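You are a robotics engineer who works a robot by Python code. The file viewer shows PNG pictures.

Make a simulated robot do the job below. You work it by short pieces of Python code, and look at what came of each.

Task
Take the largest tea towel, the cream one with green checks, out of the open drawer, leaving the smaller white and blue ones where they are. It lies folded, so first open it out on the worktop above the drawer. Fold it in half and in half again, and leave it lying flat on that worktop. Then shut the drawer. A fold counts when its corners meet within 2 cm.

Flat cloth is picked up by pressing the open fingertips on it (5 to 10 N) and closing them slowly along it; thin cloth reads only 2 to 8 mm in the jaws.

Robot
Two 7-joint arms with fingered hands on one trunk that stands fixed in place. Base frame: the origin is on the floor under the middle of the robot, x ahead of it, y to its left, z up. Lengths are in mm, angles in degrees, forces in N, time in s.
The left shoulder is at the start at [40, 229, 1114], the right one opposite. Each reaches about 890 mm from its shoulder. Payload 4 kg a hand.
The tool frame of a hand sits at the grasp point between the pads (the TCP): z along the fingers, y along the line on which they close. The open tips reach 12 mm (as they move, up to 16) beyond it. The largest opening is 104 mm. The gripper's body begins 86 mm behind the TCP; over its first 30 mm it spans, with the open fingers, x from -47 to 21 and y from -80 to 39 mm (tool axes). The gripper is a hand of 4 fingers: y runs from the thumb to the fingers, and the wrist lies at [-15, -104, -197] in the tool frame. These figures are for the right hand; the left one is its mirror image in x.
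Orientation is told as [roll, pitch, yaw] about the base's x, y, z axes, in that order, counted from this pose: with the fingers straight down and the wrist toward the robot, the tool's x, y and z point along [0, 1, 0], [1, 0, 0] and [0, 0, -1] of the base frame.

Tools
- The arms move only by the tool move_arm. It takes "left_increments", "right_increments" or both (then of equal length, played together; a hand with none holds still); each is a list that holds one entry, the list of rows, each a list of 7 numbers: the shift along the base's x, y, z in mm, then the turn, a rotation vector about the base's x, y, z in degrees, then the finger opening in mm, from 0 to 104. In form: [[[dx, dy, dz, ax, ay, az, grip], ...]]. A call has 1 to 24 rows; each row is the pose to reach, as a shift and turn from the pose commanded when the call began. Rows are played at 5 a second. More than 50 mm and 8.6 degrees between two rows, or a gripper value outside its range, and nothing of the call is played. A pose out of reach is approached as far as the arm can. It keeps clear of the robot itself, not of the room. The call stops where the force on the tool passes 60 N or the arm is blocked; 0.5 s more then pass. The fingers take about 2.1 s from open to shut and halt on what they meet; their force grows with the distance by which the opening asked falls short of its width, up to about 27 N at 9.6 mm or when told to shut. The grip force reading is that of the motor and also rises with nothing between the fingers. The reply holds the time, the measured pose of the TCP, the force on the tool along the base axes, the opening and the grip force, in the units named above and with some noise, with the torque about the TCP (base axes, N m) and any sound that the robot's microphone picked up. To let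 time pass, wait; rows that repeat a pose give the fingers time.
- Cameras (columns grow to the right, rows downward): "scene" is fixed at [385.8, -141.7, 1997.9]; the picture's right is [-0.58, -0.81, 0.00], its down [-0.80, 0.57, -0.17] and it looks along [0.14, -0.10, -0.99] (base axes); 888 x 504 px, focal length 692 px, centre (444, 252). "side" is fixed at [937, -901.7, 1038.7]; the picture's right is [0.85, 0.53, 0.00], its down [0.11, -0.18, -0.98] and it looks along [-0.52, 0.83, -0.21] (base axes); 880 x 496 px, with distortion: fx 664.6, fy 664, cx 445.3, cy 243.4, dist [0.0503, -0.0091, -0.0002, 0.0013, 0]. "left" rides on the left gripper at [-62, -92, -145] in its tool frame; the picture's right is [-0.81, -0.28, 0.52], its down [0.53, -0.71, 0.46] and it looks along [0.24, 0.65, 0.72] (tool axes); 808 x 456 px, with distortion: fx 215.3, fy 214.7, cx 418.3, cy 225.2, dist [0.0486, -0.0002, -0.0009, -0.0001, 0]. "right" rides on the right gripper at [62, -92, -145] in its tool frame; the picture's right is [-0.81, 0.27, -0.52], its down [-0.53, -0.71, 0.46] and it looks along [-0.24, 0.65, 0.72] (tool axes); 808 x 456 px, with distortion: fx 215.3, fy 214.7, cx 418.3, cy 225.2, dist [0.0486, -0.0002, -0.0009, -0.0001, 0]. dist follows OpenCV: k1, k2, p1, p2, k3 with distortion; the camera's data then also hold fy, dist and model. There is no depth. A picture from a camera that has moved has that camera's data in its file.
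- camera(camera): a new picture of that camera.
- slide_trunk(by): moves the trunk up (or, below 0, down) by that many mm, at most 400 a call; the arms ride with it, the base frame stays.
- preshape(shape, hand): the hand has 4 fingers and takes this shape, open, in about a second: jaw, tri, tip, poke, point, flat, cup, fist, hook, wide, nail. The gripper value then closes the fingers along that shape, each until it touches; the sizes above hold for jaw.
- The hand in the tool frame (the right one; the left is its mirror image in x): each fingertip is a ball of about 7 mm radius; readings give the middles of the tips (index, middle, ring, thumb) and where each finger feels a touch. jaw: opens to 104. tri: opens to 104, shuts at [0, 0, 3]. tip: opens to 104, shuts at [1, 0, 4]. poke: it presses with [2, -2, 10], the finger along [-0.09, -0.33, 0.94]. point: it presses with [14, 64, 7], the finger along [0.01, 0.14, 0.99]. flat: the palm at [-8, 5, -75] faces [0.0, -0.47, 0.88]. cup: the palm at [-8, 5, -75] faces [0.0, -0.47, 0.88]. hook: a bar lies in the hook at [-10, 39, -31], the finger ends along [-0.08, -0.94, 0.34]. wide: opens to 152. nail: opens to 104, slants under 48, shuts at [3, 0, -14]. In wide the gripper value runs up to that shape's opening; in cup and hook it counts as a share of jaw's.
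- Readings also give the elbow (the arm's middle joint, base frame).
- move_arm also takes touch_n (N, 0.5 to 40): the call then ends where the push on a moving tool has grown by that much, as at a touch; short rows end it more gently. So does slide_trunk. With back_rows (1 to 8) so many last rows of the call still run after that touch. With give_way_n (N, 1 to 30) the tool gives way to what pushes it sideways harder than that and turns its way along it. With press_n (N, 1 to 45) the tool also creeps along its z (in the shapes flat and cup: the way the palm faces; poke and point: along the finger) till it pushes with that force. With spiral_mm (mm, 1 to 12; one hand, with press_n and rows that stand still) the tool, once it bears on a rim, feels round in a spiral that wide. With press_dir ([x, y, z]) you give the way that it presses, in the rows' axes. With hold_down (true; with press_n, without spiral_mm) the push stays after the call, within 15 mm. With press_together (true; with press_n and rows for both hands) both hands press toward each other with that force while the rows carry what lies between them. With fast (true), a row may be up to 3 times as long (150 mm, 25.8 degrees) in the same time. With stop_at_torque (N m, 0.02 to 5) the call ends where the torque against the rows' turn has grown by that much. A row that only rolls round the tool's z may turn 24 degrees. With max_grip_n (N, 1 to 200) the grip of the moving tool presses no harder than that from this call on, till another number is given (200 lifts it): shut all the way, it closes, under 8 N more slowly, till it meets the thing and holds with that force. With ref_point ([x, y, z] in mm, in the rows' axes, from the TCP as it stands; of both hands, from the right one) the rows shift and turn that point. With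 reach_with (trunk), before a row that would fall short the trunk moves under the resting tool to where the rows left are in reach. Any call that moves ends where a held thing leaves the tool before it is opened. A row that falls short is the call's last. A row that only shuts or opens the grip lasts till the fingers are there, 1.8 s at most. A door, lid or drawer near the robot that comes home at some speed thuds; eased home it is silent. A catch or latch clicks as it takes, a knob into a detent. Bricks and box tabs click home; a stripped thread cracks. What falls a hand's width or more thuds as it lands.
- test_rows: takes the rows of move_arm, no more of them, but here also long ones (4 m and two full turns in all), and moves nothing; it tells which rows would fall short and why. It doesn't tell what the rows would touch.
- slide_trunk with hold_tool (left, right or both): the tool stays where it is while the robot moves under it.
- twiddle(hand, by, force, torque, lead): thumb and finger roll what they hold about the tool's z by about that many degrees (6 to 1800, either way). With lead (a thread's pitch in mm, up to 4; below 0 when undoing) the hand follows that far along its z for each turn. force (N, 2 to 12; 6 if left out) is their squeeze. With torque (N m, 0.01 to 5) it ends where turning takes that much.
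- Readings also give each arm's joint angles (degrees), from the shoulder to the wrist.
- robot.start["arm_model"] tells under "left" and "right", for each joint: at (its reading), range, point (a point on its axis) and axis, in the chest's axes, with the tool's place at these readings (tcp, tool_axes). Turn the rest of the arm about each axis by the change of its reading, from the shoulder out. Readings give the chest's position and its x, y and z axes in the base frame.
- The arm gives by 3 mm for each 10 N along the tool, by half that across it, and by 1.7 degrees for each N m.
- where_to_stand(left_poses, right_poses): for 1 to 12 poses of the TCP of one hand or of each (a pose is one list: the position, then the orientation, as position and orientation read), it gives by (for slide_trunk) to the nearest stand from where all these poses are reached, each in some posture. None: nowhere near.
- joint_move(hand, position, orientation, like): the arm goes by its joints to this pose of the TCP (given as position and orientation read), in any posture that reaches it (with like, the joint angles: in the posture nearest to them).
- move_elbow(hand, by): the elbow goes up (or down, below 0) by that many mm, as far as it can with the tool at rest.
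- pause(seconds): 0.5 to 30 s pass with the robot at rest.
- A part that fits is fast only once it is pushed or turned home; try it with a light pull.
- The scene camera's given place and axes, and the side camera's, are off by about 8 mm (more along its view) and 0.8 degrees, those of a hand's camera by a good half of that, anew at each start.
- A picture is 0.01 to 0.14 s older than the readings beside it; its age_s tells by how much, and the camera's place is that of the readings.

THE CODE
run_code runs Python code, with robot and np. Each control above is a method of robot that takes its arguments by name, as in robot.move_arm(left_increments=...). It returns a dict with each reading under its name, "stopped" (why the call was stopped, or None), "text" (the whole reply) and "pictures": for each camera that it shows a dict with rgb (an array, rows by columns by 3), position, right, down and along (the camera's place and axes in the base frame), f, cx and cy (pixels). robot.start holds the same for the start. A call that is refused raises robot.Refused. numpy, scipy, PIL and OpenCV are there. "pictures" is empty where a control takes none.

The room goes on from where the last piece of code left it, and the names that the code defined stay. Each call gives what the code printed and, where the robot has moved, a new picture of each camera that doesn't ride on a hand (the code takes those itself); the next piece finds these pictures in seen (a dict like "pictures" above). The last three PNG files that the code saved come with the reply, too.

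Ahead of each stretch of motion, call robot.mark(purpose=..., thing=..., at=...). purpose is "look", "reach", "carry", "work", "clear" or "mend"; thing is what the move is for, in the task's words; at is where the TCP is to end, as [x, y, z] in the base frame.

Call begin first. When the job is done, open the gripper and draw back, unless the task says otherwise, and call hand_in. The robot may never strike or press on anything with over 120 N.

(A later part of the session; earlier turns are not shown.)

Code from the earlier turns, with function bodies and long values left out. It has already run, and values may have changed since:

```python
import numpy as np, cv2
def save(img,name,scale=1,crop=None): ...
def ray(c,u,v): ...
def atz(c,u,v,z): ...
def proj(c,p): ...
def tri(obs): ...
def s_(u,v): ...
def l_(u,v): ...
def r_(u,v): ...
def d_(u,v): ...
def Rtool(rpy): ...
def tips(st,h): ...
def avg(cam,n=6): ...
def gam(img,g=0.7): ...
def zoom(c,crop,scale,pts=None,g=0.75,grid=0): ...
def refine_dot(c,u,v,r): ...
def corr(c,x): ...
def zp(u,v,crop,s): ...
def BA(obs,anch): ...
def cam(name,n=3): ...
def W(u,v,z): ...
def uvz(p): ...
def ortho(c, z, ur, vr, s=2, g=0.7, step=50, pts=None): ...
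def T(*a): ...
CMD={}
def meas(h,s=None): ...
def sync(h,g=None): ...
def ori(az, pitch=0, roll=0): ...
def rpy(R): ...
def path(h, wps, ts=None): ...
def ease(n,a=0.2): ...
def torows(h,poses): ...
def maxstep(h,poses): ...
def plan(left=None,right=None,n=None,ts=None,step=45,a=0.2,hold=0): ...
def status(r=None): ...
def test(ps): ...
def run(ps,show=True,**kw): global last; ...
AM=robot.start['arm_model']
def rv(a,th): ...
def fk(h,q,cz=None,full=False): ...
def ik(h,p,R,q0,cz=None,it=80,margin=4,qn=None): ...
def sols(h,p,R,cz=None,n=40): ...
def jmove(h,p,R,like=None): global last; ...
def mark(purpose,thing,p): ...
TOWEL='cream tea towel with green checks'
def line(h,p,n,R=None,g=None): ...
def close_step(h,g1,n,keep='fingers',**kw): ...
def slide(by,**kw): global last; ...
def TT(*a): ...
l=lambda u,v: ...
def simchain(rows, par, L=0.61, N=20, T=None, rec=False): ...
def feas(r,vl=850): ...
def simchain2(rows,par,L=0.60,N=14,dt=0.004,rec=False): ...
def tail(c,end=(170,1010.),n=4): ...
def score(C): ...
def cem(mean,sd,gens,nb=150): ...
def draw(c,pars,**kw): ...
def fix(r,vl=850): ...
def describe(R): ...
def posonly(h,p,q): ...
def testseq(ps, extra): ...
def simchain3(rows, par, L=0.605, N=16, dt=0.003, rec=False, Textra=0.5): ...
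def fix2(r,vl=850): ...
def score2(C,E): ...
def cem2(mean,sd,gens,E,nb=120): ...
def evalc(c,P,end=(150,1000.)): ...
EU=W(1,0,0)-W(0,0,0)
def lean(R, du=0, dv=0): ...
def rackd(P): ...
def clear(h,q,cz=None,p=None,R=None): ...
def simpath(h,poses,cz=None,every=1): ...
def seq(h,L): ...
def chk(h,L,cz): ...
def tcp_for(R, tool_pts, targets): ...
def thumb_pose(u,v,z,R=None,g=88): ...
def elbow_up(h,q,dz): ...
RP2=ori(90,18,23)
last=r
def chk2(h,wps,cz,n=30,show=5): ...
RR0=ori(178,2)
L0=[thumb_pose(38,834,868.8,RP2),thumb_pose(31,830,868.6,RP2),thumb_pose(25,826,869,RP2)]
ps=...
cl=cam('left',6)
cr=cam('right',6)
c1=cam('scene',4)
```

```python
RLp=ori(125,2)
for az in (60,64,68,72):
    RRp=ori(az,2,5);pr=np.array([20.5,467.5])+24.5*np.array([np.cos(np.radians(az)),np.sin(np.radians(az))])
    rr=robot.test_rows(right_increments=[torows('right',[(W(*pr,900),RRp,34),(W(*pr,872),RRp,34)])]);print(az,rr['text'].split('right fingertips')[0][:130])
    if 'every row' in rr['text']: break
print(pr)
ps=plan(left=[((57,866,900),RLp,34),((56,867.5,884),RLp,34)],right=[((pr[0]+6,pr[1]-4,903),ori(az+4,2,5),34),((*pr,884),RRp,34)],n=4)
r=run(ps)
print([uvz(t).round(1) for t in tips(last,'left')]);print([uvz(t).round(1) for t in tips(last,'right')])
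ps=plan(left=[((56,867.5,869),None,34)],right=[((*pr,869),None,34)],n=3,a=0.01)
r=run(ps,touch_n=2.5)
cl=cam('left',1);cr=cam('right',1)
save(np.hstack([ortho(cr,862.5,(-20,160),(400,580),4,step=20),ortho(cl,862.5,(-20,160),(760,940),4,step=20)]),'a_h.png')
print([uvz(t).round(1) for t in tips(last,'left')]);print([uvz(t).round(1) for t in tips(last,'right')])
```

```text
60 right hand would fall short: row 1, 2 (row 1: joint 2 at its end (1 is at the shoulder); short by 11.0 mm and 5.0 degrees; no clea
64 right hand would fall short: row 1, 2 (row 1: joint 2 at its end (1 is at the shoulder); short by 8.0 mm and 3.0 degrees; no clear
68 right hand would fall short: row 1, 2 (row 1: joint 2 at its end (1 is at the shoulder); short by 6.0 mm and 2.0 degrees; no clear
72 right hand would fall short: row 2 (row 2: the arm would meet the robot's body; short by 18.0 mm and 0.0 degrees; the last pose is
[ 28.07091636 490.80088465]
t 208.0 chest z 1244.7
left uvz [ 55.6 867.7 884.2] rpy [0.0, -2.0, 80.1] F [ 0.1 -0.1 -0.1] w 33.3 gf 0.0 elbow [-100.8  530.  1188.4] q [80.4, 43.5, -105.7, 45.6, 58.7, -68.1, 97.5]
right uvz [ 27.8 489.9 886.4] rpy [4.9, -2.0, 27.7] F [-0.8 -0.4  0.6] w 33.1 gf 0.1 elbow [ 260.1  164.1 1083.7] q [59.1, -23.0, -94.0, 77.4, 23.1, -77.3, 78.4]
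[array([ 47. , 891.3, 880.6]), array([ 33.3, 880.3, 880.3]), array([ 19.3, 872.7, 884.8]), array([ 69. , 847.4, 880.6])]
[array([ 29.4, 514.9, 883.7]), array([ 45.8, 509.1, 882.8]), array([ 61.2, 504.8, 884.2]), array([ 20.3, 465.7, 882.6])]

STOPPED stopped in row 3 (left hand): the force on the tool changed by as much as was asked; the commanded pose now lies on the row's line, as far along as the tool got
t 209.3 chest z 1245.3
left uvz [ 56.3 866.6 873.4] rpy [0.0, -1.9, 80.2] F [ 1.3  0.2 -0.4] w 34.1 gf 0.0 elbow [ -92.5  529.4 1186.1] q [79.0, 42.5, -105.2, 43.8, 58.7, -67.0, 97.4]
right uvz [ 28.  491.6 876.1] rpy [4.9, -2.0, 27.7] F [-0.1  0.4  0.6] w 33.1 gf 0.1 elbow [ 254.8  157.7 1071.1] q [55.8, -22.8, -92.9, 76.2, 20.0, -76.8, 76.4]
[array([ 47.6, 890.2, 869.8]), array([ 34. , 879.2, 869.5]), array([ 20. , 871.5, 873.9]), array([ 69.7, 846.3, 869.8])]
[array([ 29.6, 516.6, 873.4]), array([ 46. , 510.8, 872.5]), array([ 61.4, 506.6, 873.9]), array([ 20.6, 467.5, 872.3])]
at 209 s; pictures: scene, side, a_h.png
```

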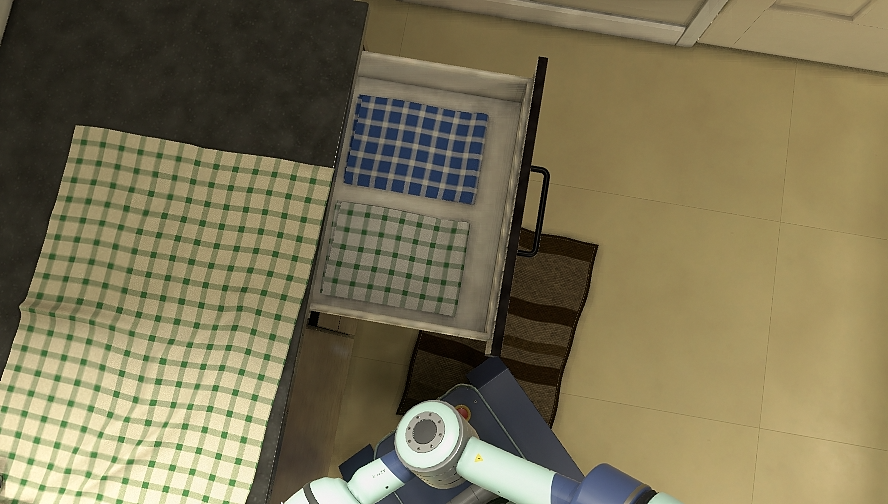

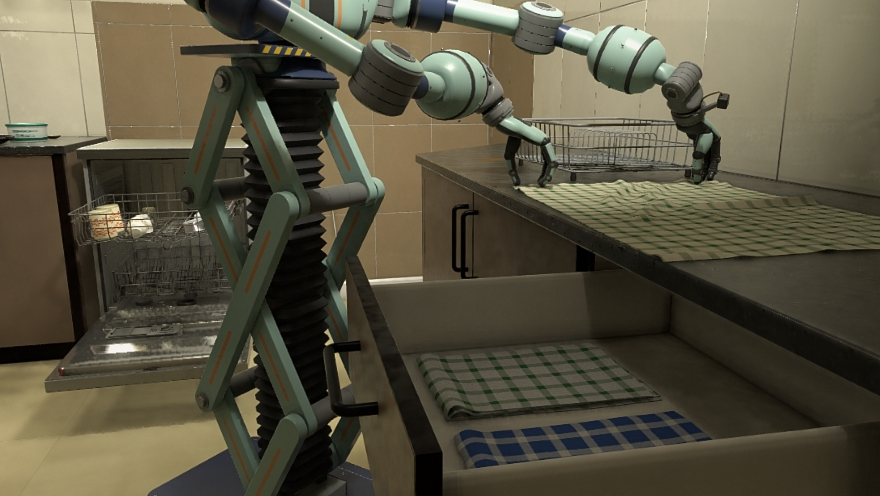

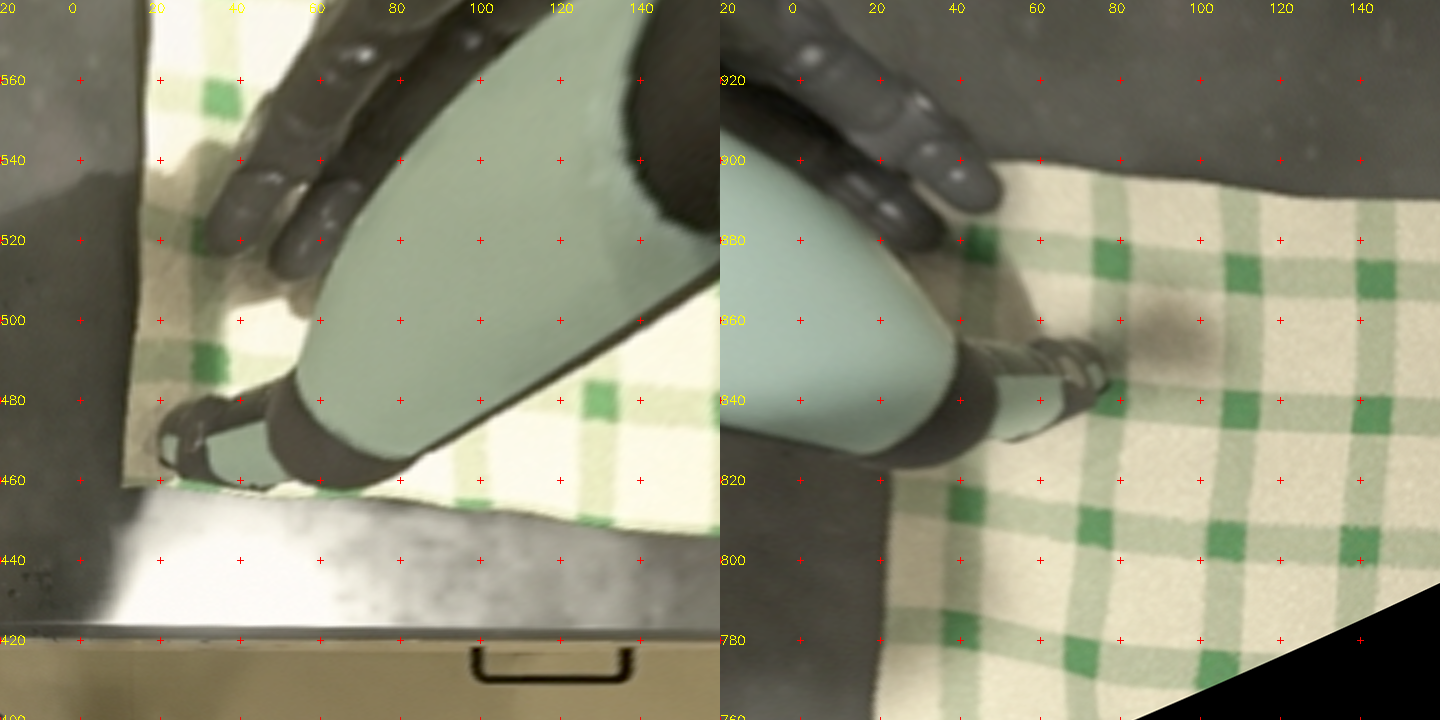

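```python
def close_rows(h,g1,n,keep,dz=0):
    p,R,g0=CMD[h];s={'fingers':.5,'mid':0,'thumb':-.5}[keep]
    yh=R[:,1].copy();yh[2]=0;yh/=np.linalg.norm(yh)
    return [(p+yh*s*(g0-g)+[0,0,dz],R,g) for g in np.linspace(g0,g1,n+1)[1:]]
for h in ('left','right'): CMD[h][2]=34
print(uvz(CMD['left'][0]),uvz(CMD['right'][0]))
test({'right':close_rows('right',0,10,'fingers',-4)})
test({'right':[(W(26,491,872),ori(77,2,5),34),(W(30,508,872),ori(77,2,5),0)]})
```

```text
[ 56.3 866.6 873.4] [ 28.  491.6 876.1]
10 rows: right hand would fall short: row 4, 5, 6, 7, 8, 9, 10 (row 4: the arm would meet the robot's body; short by 4.0 mm and 0.0 degrees; no clear posture reaches the last pose from here; it does with the tool turned by [5.0, 14.0, 1.0] degrees about the base axes; with reach_with the robot looks for a place from which the rows are in reach)
right fingertips at the last pose, as now bent (base frame): [[400.0, 353.0, 869.0], [408.0, 338.0, 868.0], [415.0, 323.0, 871.0], [359.0, 325.0, 868.0]]
2 rows: right hand would fall short: row 2 (row 2: the arm would meet the robot's body; short by 4.0 mm and 0.0 degrees; the last pose is in reach with the trunk moved by -300.0 mm; with reach_with the robot looks for a place from which the rows are in reach)
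right fingertips at the last pose, as now bent (base frame): [[396.0, 357.0, 869.0], [405.0, 342.0, 868.0], [414.0, 327.0, 870.0], [358.0, 326.0, 868.0]]
at 209 s; pictures: scene, side
```

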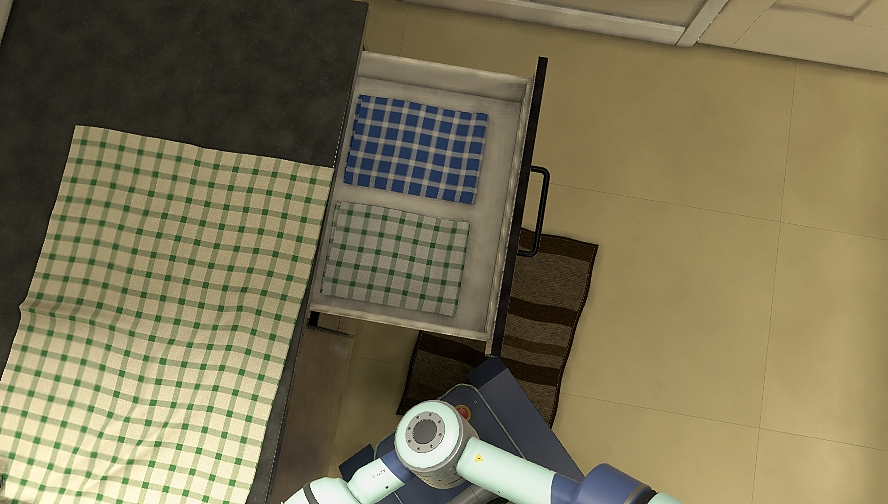

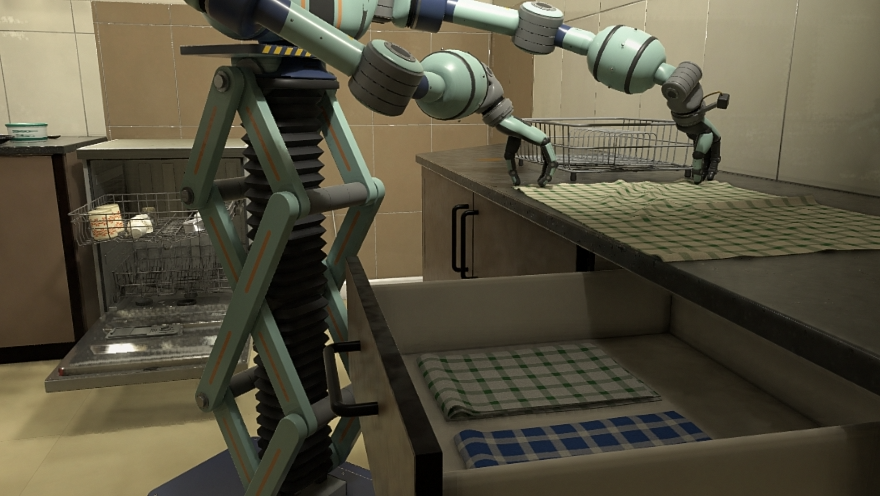

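```python
RR_=close_rows('right',0,10,'fingers',0)
RR_=[(p+EU*14*(i+1)/10,R_,g) for i,(p,R_,g) in enumerate(RR_)]
test({'right':[(p-[0,0,4.5],R_,g) for p,R_,g in [tuple(CMD['right'])]+RR_]})
PIN1={'left':(uvz(CMD['left'][0]),CMD['left'][1]),'right':(uvz(CMD['right'][0]),CMD['right'][1])}
```

```text
11 rows: every row is in reach
right fingertips at the last pose, as now bent (base frame): [[410.0, 343.0, 869.0], [418.0, 328.0, 868.0], [425.0, 313.0, 870.0], [369.0, 315.0, 867.0]]
at 209 s; pictures: scene, side
```

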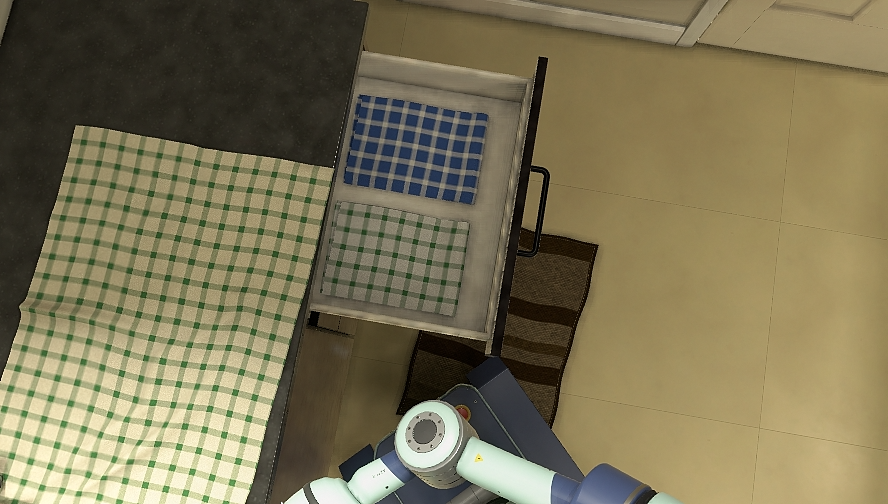

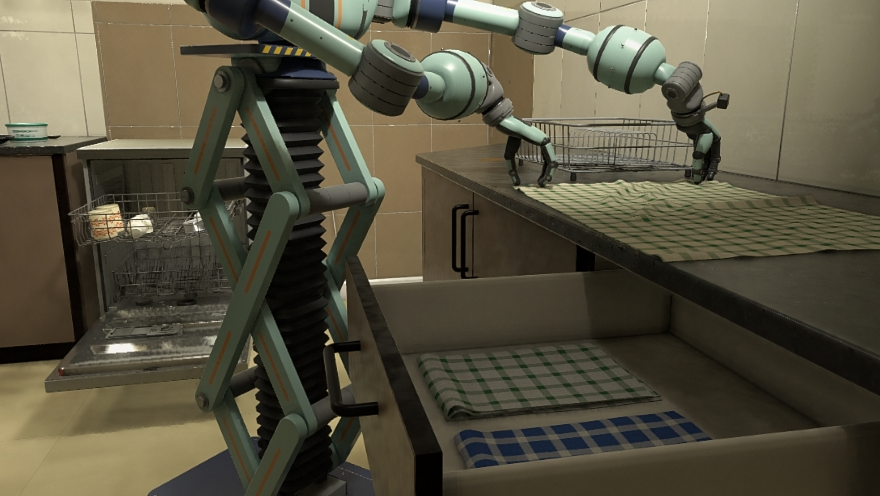

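```python
mark('work',TOWEL,(66,853,874))
r=run({'left':[tuple(CMD['left'])]*3,'right':[(CMD['right'][0]-[0,0,2],CMD['right'][1],34)]*3},press_n=4.5,press_dir=[0,0,-1])
for h in ('left','right'): CMD[h][2]=34
PIN1={h:(uvz(CMD[h][0]),CMD[h][1]) for h in ('left','right')}
RR_=[(p+EU*14*(i+1)/10,R_,g) for i,(p,R_,g) in enumerate(close_rows('right',0,10,'fingers',0))]
LL_=close_rows('left',0,10,'thumb')
r=run({'left':LL_+LL_[-1:],'right':RR_+RR_[-1:]},press_n=4.5,press_dir=[0,0,-1])
for h in ('left','right'): CMD[h][2]=0
PIN1c={h:(uvz(CMD[h][0]),CMD[h][1]) for h in ('left','right')}
pl=uvz(CMD['left'][0]);pr=uvz(CMD['right'][0])
ps=plan(left=[((pl[0]+8,pl[1],pl[2]+45),None,0)],right=[((pr[0]+20,pr[1],pr[2]+45),None,0)],n=4)
r=run(ps)
cl=cam('left',1);cr=cam('right',1);cs=cam('side',1)
save(np.hstack([zoom(cl,(330,170,560,400),3),zoom(cr,(300,170,530,400),3)]),'a_h.png');save(zoom(cs,(490,120,760,220),5),'a_s.png')
```

```text
t 210.3 chest z 1246.8
left uvz [ 56.6 866.3 873. ] rpy [0.0, -1.9, 80.2] F [-0.1 -0.6  3.6] w 34.4 gf 0.1 elbow [ -90.4  530.4 1189.6] q [78.8, 42.3, -105.1, 43.2, 58.8, -66.8, 97.2]
right uvz [ 28.  490.4 873.3] rpy [5.1, -1.9, 27.6] F [-0.6 -1.4  6.4] w 33.8 gf 0.1 elbow [ 254.1  156.  1071.1] q [55.5, -22.8, -93.0, 75.7, 19.9, -76.3, 76.2]

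STOPPED stopped in row 4 (left hand): the held thing left the tool; the commanded pose is now the measured one
t 211.6 chest z 1246.0
left uvz [ 59.4 864.  871. ] rpy [0.0, -2.2, 80.2] F [0.3 1.3 0.4] w 16.3 gf 17.6 elbow [ -90.5  528.4 1183.4] q [78.7, 42.6, -105.2, 44.8, 58.1, -67.4, 98.5]
right uvz [ 33.8 495.9 870.6] rpy [4.9, -2.1, 27.7] F [0.6 0.2 1.8] w 13.8 gf 14.8 elbow [ 255.7  158.1 1073.7] q [55.6, -22.5, -92.7, 75.1, 19.9, -75.5, 75.7]
t 213.1 chest z 1246.0
left uvz [ 67.4 862.7 915. ] rpy [0.0, -2.0, 80.2] F [-0.5 -0.4 -0.1] w 0.3 gf 27.3 elbow [-101.   533.4 1206.1] q [83.1, 44.8, -103.8, 49.7, 57.3, -72.6, 97.5]
right uvz [ 53.  495.1 917.1] rpy [5.0, -2.0, 27.6] F [ 0.3 -0.6 -0.1] w 5.1 gf 27.1 elbow [ 275.5  158.  1087.5] q [59.2, -20.2, -88.0, 81.0, 23.0, -80.3, 73.2]
at 214 s; pictures: scene, side, a_h.png, a_s.png
```

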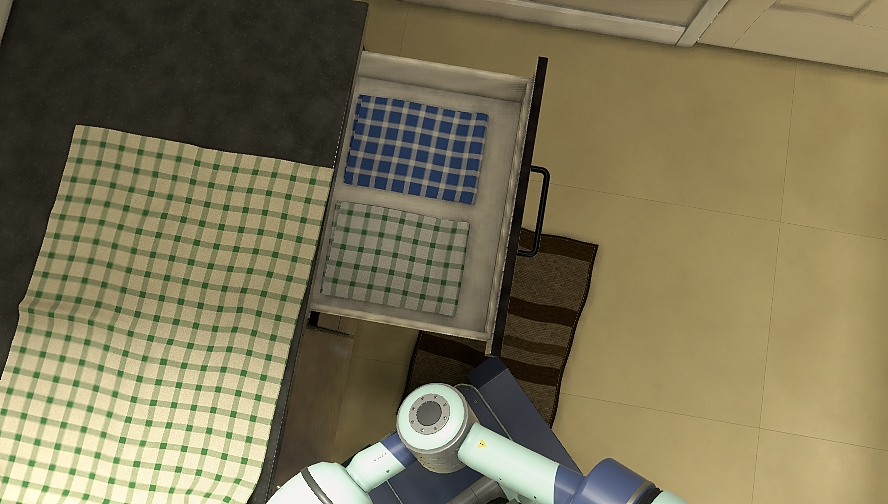

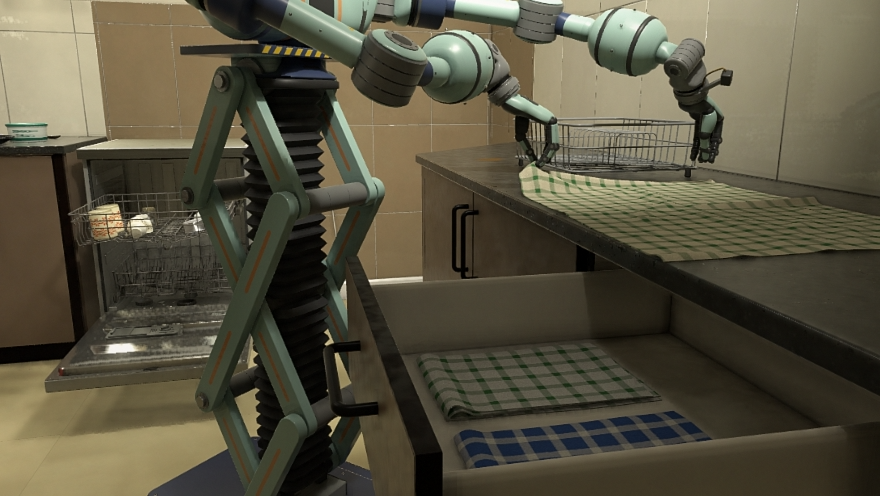

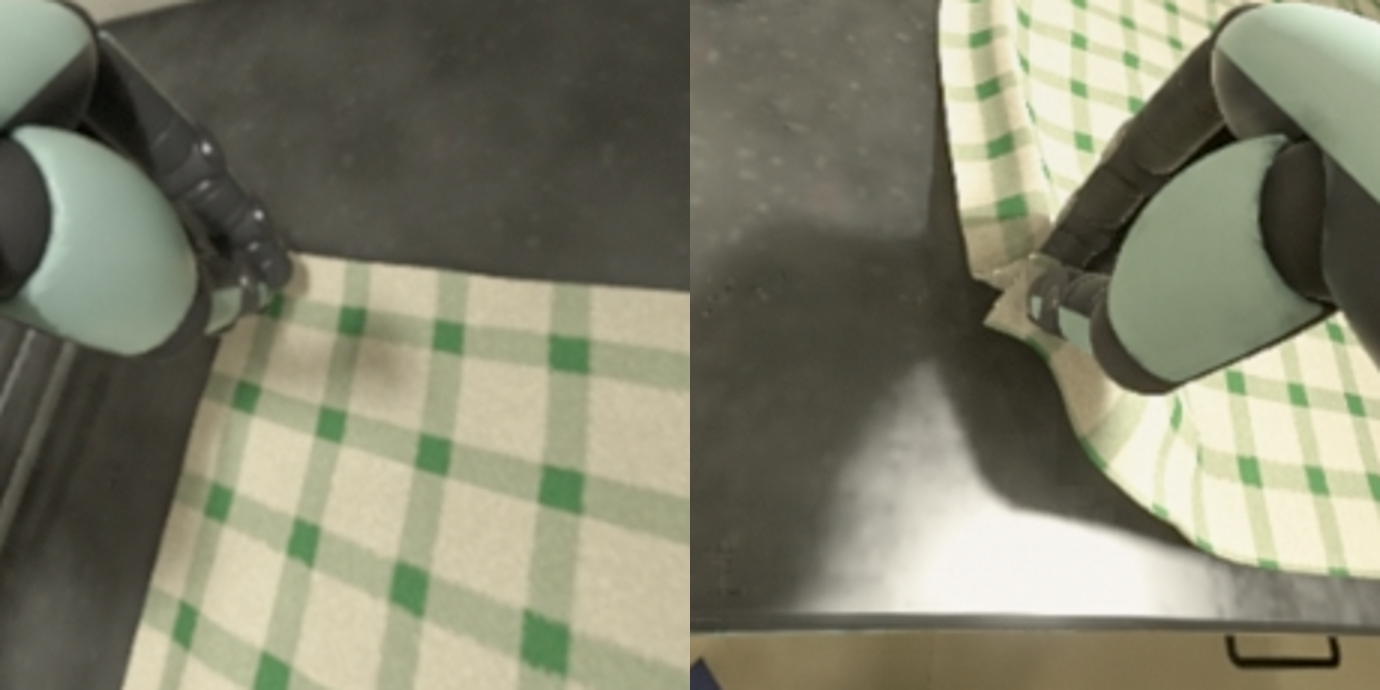

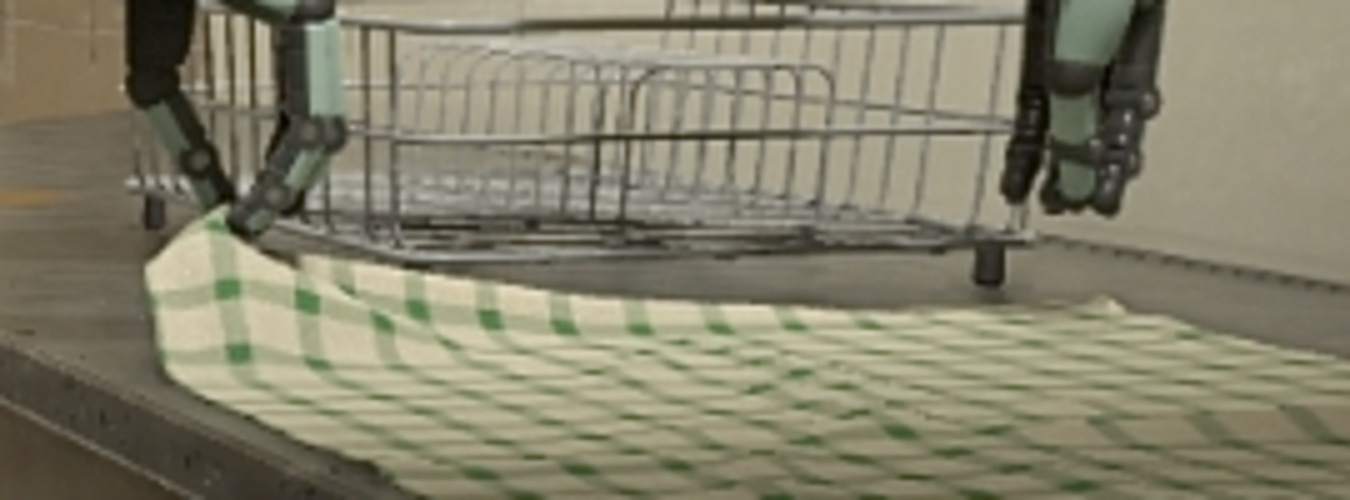

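```python
cl=cam('left',6);cr=cam('right',4)
save(np.hstack([ortho(cr,862.5,(-20,160),(760,940),4,step=20),ortho(cl,862.5,(-20,160),(760,940),4,step=20)]),'a_h.png')
```

```text
at 215 s; pictures: a_h.png
```

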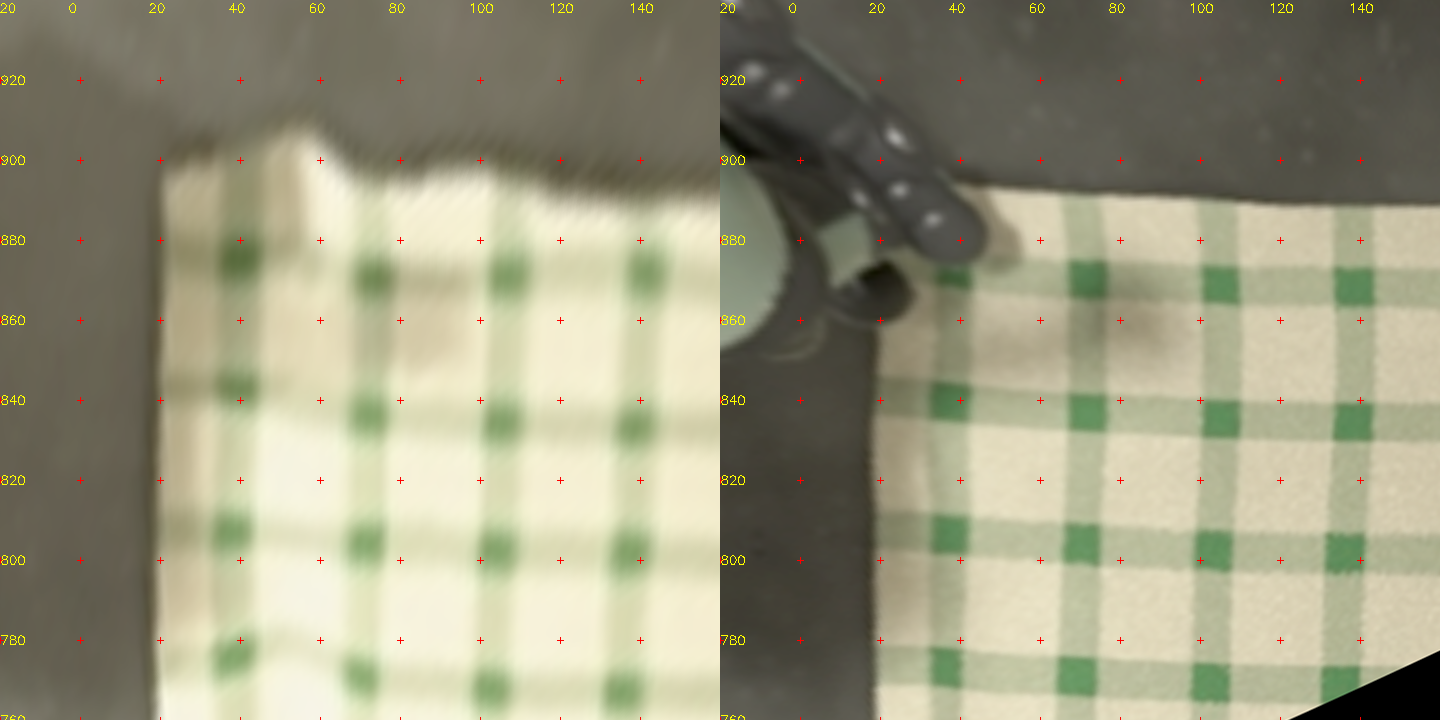

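```python
mark('mend',TOWEL,(53,857,873))
ps={'left':seq('left',[((63,861,908),RLp,36),((58,859,899),RLp,36),((54,857.5,890),RLp,36),((53,857,883),RLp,36)])}
r=run(ps)
r=run(plan(left=[((53,857,869),None,36)],n=3,a=0.01),touch_n=2.5)
CMD['left'][2]=36
print([uvz(t).round(1) for t in tips(last,'left')])
def pinch(hs,keeps,n=10,press=4,extra=None):
    # close on the table; go on closing if the call ends early
    tgt={h:close_rows(h,0,n,k) for h,k in zip(hs,keeps)}
    ps={h:[tuple(CMD[h])]*2+tgt[h]+tgt[h][-1:] for h in hs}
    for it in range(4):
        r=run(ps,press_n=press,press_dir=[0,0,-1])
        if not r['stopped']: break
        if 'left the tool' not in r['text']: return r
        ps={}
        for h in hs:
            p=CMD[h][0].copy();e=tgt[h][-1][0].copy();e[2]=p[2];w=max(last[h+'_gripper_width'],0)
            ps[h]=[(p+(e-p)*f,CMD[h][1],w*(1-f)) for f in np.linspace(0,1,7)[1:]]
    for h in hs: CMD[h][2]=0
    return r
PIN1['left']=(uvz(CMD['left'][0]),CMD['left'][1])
r=pinch(['left'],['thumb'])
cl=cam('left',1);cr=cam('right',1)
save(np.hstack([zoom(cl,(330,170,560,400),3),zoom(cr,(360,50,475,165),6)]),'a_h.png')
```

```text
t 216.7 chest z 1246.0
left uvz [ 51.7 856.5 883.4] rpy [0.0, -2.1, 80.2] F [-0.  -0.6  0.3] w 16.7 gf 0.1 elbow [-113.2  532.5 1193. ] q [79.7, 46.4, -103.5, 51.7, 55.7, -70.3, 100.4]
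right uvz [ 52.9 496.6 915.8] rpy [5.0, -2.0, 27.6] F [ 0.1 -0.4 -0.9] w 0.2 gf 27.3 elbow [ 276.6  160.  1085.1] q [59.2, -20.2, -88.0, 81.0, 23.0, -80.3, 73.2]
t 217.8 chest z 1246.0
left uvz [ 50.7 856.2 868.9] rpy [0.0, -2.0, 80.2] F [-0.3  0.4 -0.6] w 16.7 gf 0.1 elbow [-105.3  531.  1184.9] q [77.9, 45.1, -103.2, 49.3, 55.6, -68.8, 100.4]
right uvz [ 52.8 496.6 915.8] rpy [5.0, -2.0, 27.6] F [0.7 0.3 0.4] w 0.2 gf 27.4 elbow [ 276.6  160.  1085.1] q [59.2, -20.2, -88.0, 81.0, 23.0, -80.3, 73.2]
[array([ 53.7, 864.5, 869.7]), array([ 41.6, 850.4, 874.6]), array([ 13.9, 860.7, 870.2]), array([ 45.3, 864.3, 877.3])]
t 221.1 chest z 1246.1
left uvz [ 63.3 841.4 872.5] rpy [-0.3, -2.0, 80.0] F [-0.2 -0.4  3.8] w 0.0 gf 0.1 elbow [-114.   531.6 1189.8] q [78.6, 46.2, -102.9, 54.3, 54.4, -71.3, 103.3]
right uvz [ 52.7 496.1 916.1] rpy [5.0, -2.0, 27.6] F [ 0.3  0.8 -0.4] w 0.2 gf 26.8 elbow [ 276.6  160.  1085.1] q [59.2, -20.2, -88.0, 81.0, 23.0, -80.3, 73.2]
at 221 s; pictures: scene, side, a_h.png
```

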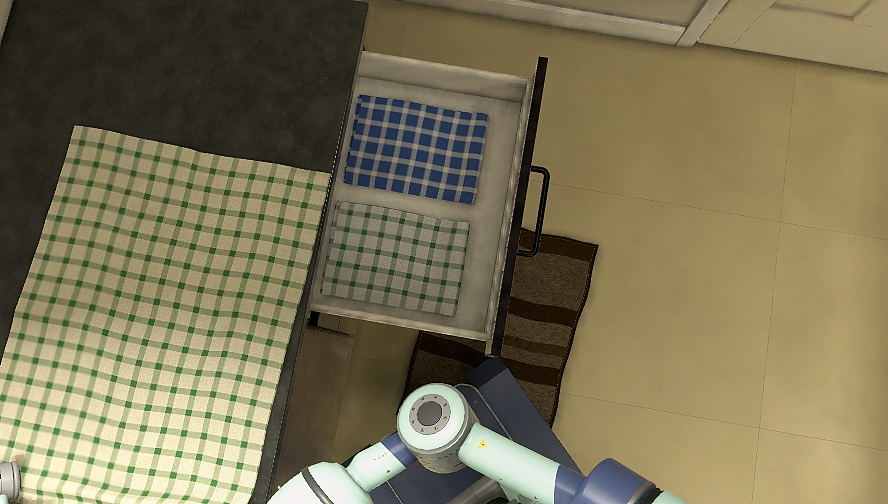

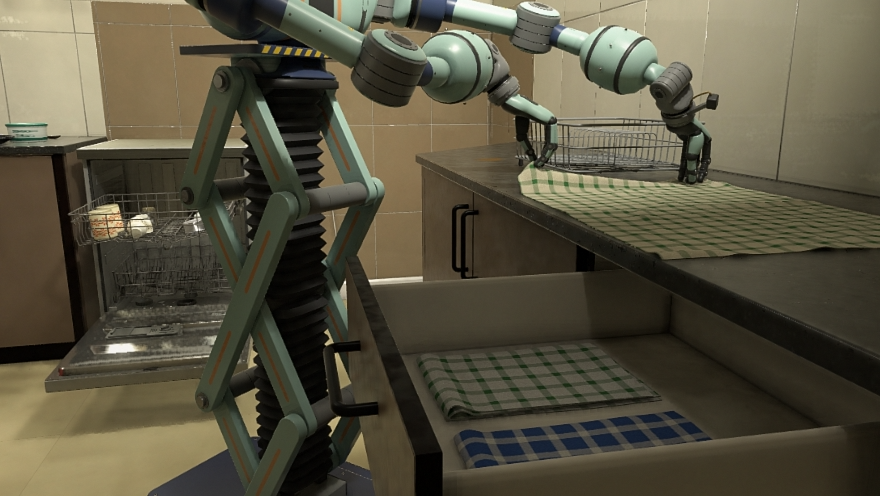

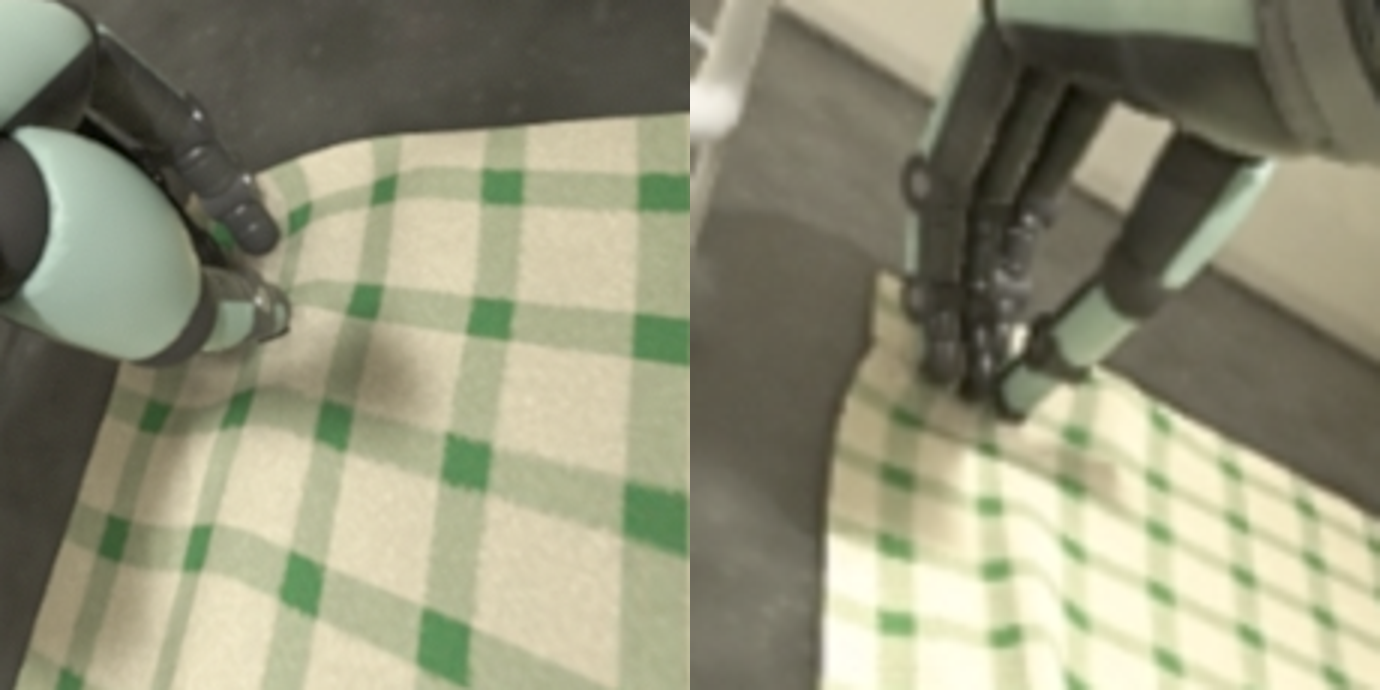

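```python
print(last['left_fingertips'],last['right_fingertips'])
ps={'left':seq('left',[((63,842,882),RLp,20),((62,846,895),RLp,40),((60,852,903),RLp,40),((60,852,903),RLp,40)])}
r=run(ps)
print(last['left_fingertips'])
cl=cam('left',1);cr=cam('right',1)
save(np.hstack([ortho(cr,862.5,(-20,160),(760,940),4,step=20),ortho(cl,862.5,(-20,160),(760,940),4,step=20)]),'a_h.png')
save(zoom(cr,(300,170,530,400),3),'a_s.png')
```

```text
[[-5.4, 16.6, 4.8], [11.0, 0.5, 4.3], [28.1, 0.2, 0.5], [-0.3, -5.3, 3.4]] [[6.7, 11.1, 5.0], [-11.6, 3.7, 1.5], [-27.8, 1.0, 1.8], [3.6, -2.0, 1.3]]
t 222.4 chest z 1246.0
left uvz [ 59.4 852.  900.2] rpy [-0.2, -2.0, 80.0] F [-0.6 -0.3  0.1] w 38.0 gf 0.0 elbow [-116.9  530.6 1202.1] q [80.9, 47.1, -101.6, 54.1, 54.8, -73.1, 99.9]
right uvz [ 52.8 496.5 915.9] rpy [5.0, -2.0, 27.6] F [ 0.6 -0.6 -0.5] w 0.2 gf 27.1 elbow [ 276.6  160.  1085.1] q [59.2, -20.2, -88.0, 81.0, 23.0, -80.3, 73.2]
[[-6.1, 26.4, 3.7], [11.3, 26.9, 4.1], [26.5, 27.3, -0.1], [0.5, -27.0, 3.3]]
at 222 s; pictures: scene, side, a_h.png, a_s.png
```

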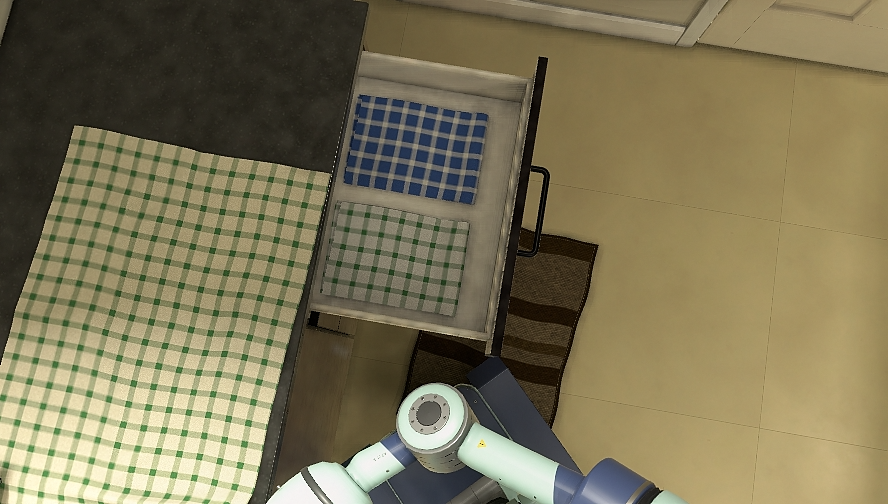

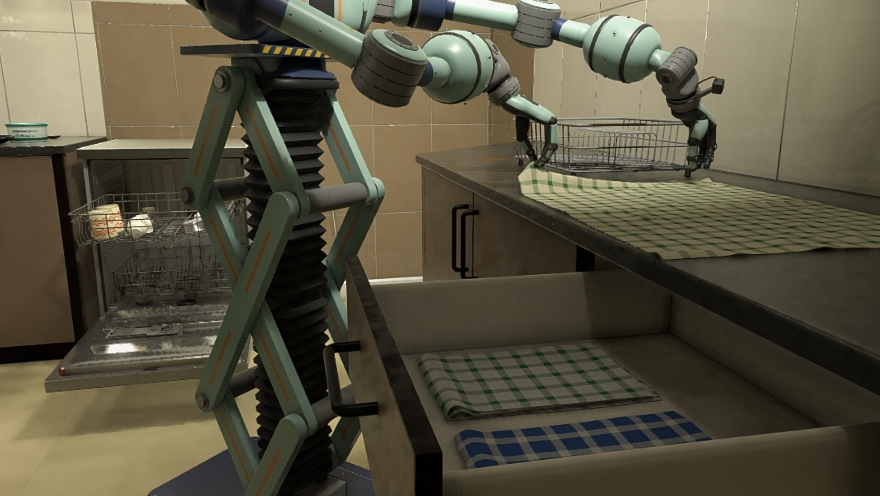

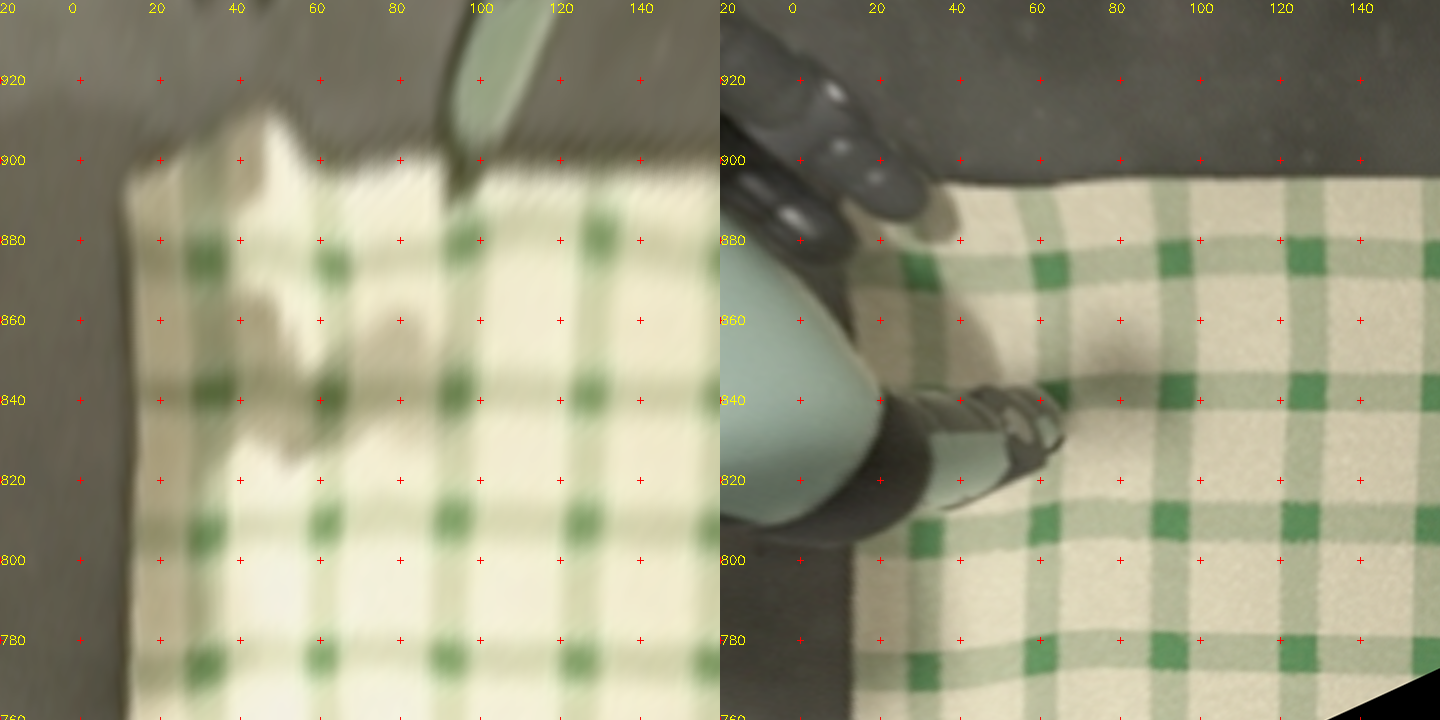

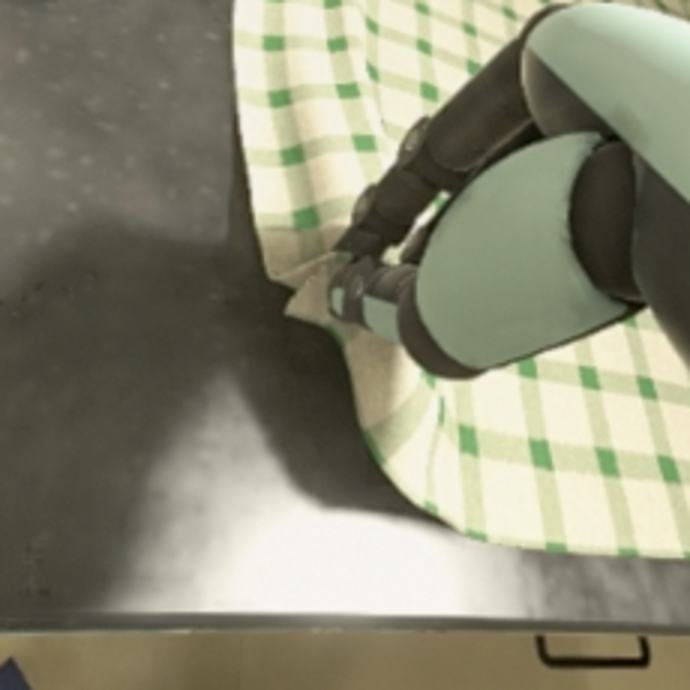

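```python
ps={'left':seq('left',[((52,852.5,892),RLp,39),((47.5,852.5,883),RLp,39)])}
r=run(ps,show=False)
r=run(plan(left=[((47.5,852.5,869),None,39)],n=3,a=0.01),touch_n=2.5)
CMD['left'][2]=39
print([uvz(t).round(1) for t in tips(last,'left')])
PIN1['left']=(uvz(CMD['left'][0]),CMD['left'][1])
if last['left_gripper_width']>33:
    r=pinch(['left'],['thumb'])
print(last['left_fingertips'])
cl=cam('left',1);cr=cam('right',1)
save(np.hstack([zoom(cl,(330,170,560,400),3),zoom(cr,(360,50,475,165),6)]),'a_h.png')
```

```text
STOPPED stopped in row 3 (left hand): the force on the tool changed by as much as was asked; the commanded pose now lies on the row's line, as far along as the tool got
t 224.5 chest z 1246.0
left uvz [ 46.9 852.1 873.2] rpy [0.1, -1.8, 80.3] F [ 0.5 -0.5  1.8] w 38.7 gf 0.1 elbow [-117.7  531.1 1187.4] q [77.6, 47.1, -100.8, 52.2, 54.0, -70.3, 100.3]
right uvz [ 52.7 496.7 915.7] rpy [5.0, -2.0, 27.6] F [-0.2  0.4  0.1] w 0.2 gf 27.2 elbow [ 276.6  160.  1085.1] q [59.2, -20.2, -88.0, 80.9, 23.0, -80.3, 73.2]
[array([ 36.6, 877.3, 870.3]), array([ 22.5, 866.6, 870.8]), array([  9.5, 859.2, 874.2]), array([ 62.6, 829.7, 869.5])]

STOPPED stopped in row 12 (left hand): the held thing left the tool; the commanded pose is now the measured one
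t 227.5 chest z 1246.1
left uvz [ 56.7 840.7 872.9] rpy [0.0, -2.0, 80.3] F [1.1 0.3 3.8] w 0.0 gf 0.0 elbow [-122.5  532.  1186.3] q [77.6, 47.5, -100.7, 56.0, 52.7, -72.4, 103.2]
right uvz [ 52.9 496.4 916. ] rpy [5.0, -2.0, 27.6] F [0.  0.3 0.2] w 0.2 gf 27.0 elbow [ 276.6  160.  1085.1] q [59.2, -20.2, -88.0, 81.0, 23.0, -80.3, 73.2]
t 229.0 chest z 1246.0
left uvz [ 57.8 835.2 871.1] rpy [0.0, -2.0, 80.1] F [-0.6  0.7  3.7] w 0.0 gf 27.5 elbow [-125.4  530.9 1185.7] q [77.6, 47.9, -100.6, 57.5, 52.4, -73.0, 104.1]
right uvz [ 52.6 496.2 916. ] rpy [5.0, -2.0, 27.6] F [ 0.4  0.2 -0.5] w 0.2 gf 27.0 elbow [ 276.6  160.  1085.1] q [59.2, -20.2, -88.0, 81.0, 23.0, -80.3, 73.2]
[[-7.0, 2.8, 4.5], [11.0, -1.5, 3.3], [26.8, -0.2, 1.0], [1.7, 2.0, 1.8]]
at 229 s; pictures: scene, side, a_h.png
```

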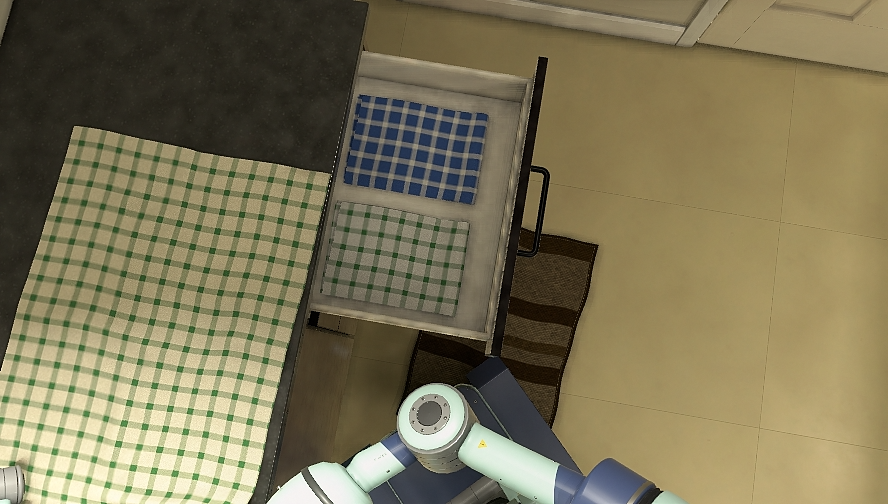

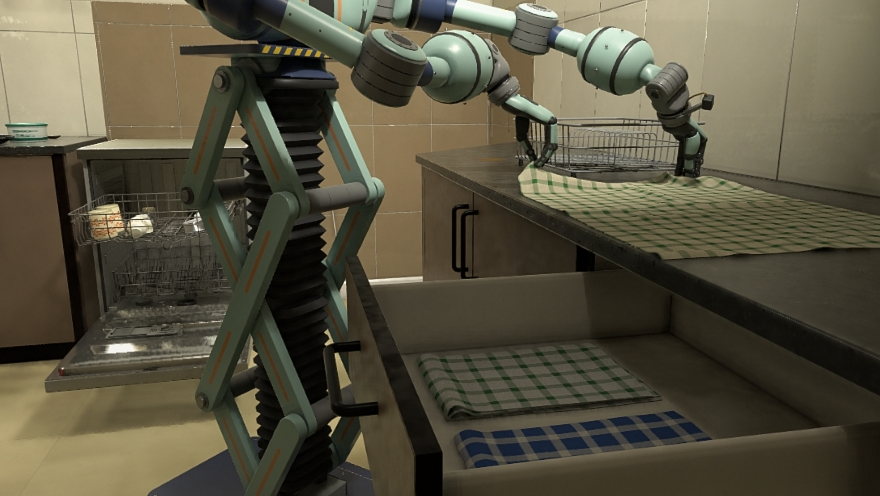

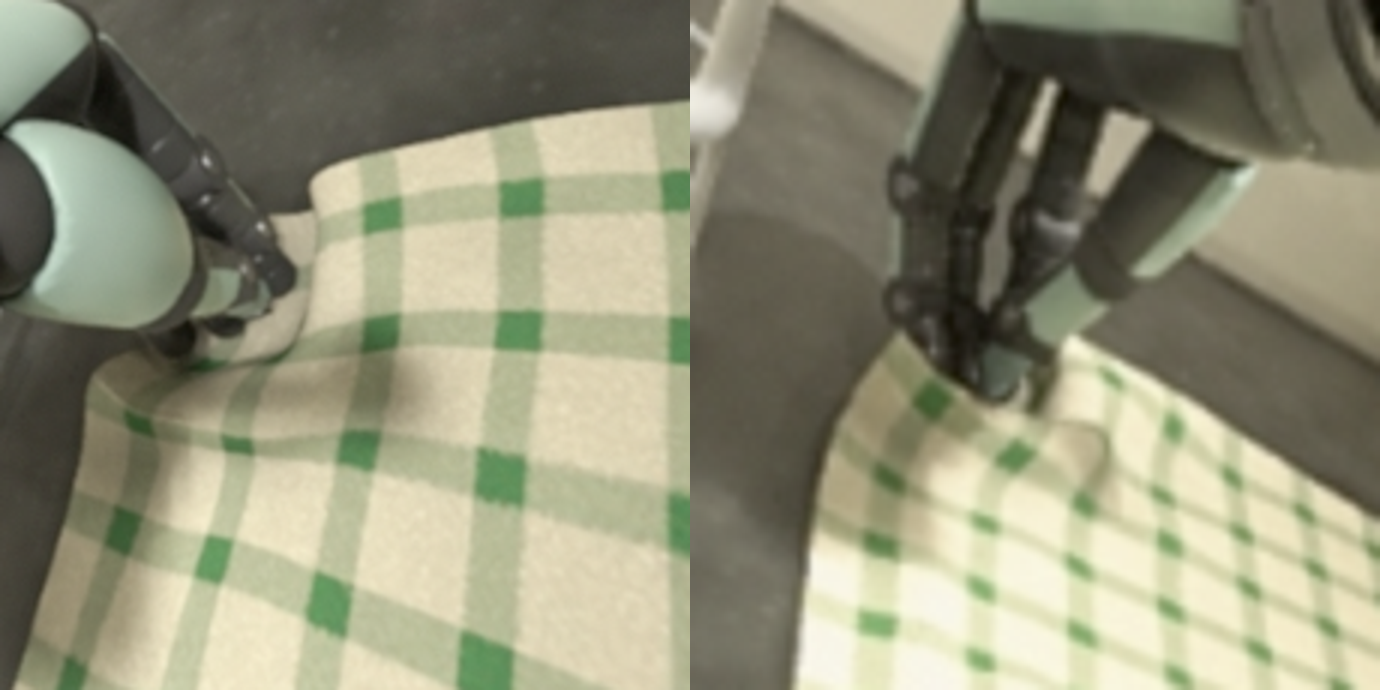

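```python
ps={'left':seq('left',[((58,835,880),RLp,24),((60,833,893),RLp,46),((62,830,903),RLp,46),((62,830,903),RLp,46)])}
r=run(ps)
print(last['left_fingertips'])
cl=cam('left',1);cr=cam('right',1)
save(np.hstack([ortho(cr,862.5,(-20,160),(760,940),4,step=20),ortho(cl,862.5,(-20,160),(760,940),4,step=20)]),'a_h.png')
save(np.hstack([zoom(cl,(330,170,560,400),3),zoom(cr,(360,50,475,165),6)]),'a_s.png')
```

```text
t 232.6 chest z 1246.0
left uvz [ 62.1 828.7 902. ] rpy [0.1, -2.0, 80.1] F [-0.4  0.   0.8] w 35.1 gf 0.0 elbow [-134.4  534.1 1199.6] q [80.3, 50.1, -99.5, 62.5, 52.1, -77.4, 104.0]
right uvz [ 52.8 496.6 915.8] rpy [5.0, -2.0, 27.6] F [-0.2  0.5 -0.9] w 0.2 gf 26.6 elbow [ 276.6  160.  1085.1] q [59.2, -20.2, -88.0, 81.0, 23.0, -80.3, 73.2]
[[-6.1, 28.1, 4.8], [11.2, 28.2, 4.2], [27.2, 27.2, 0.0], [0.0, -27.4, 2.9]]
at 233 s; pictures: scene, side, a_h.png, a_s.png
```

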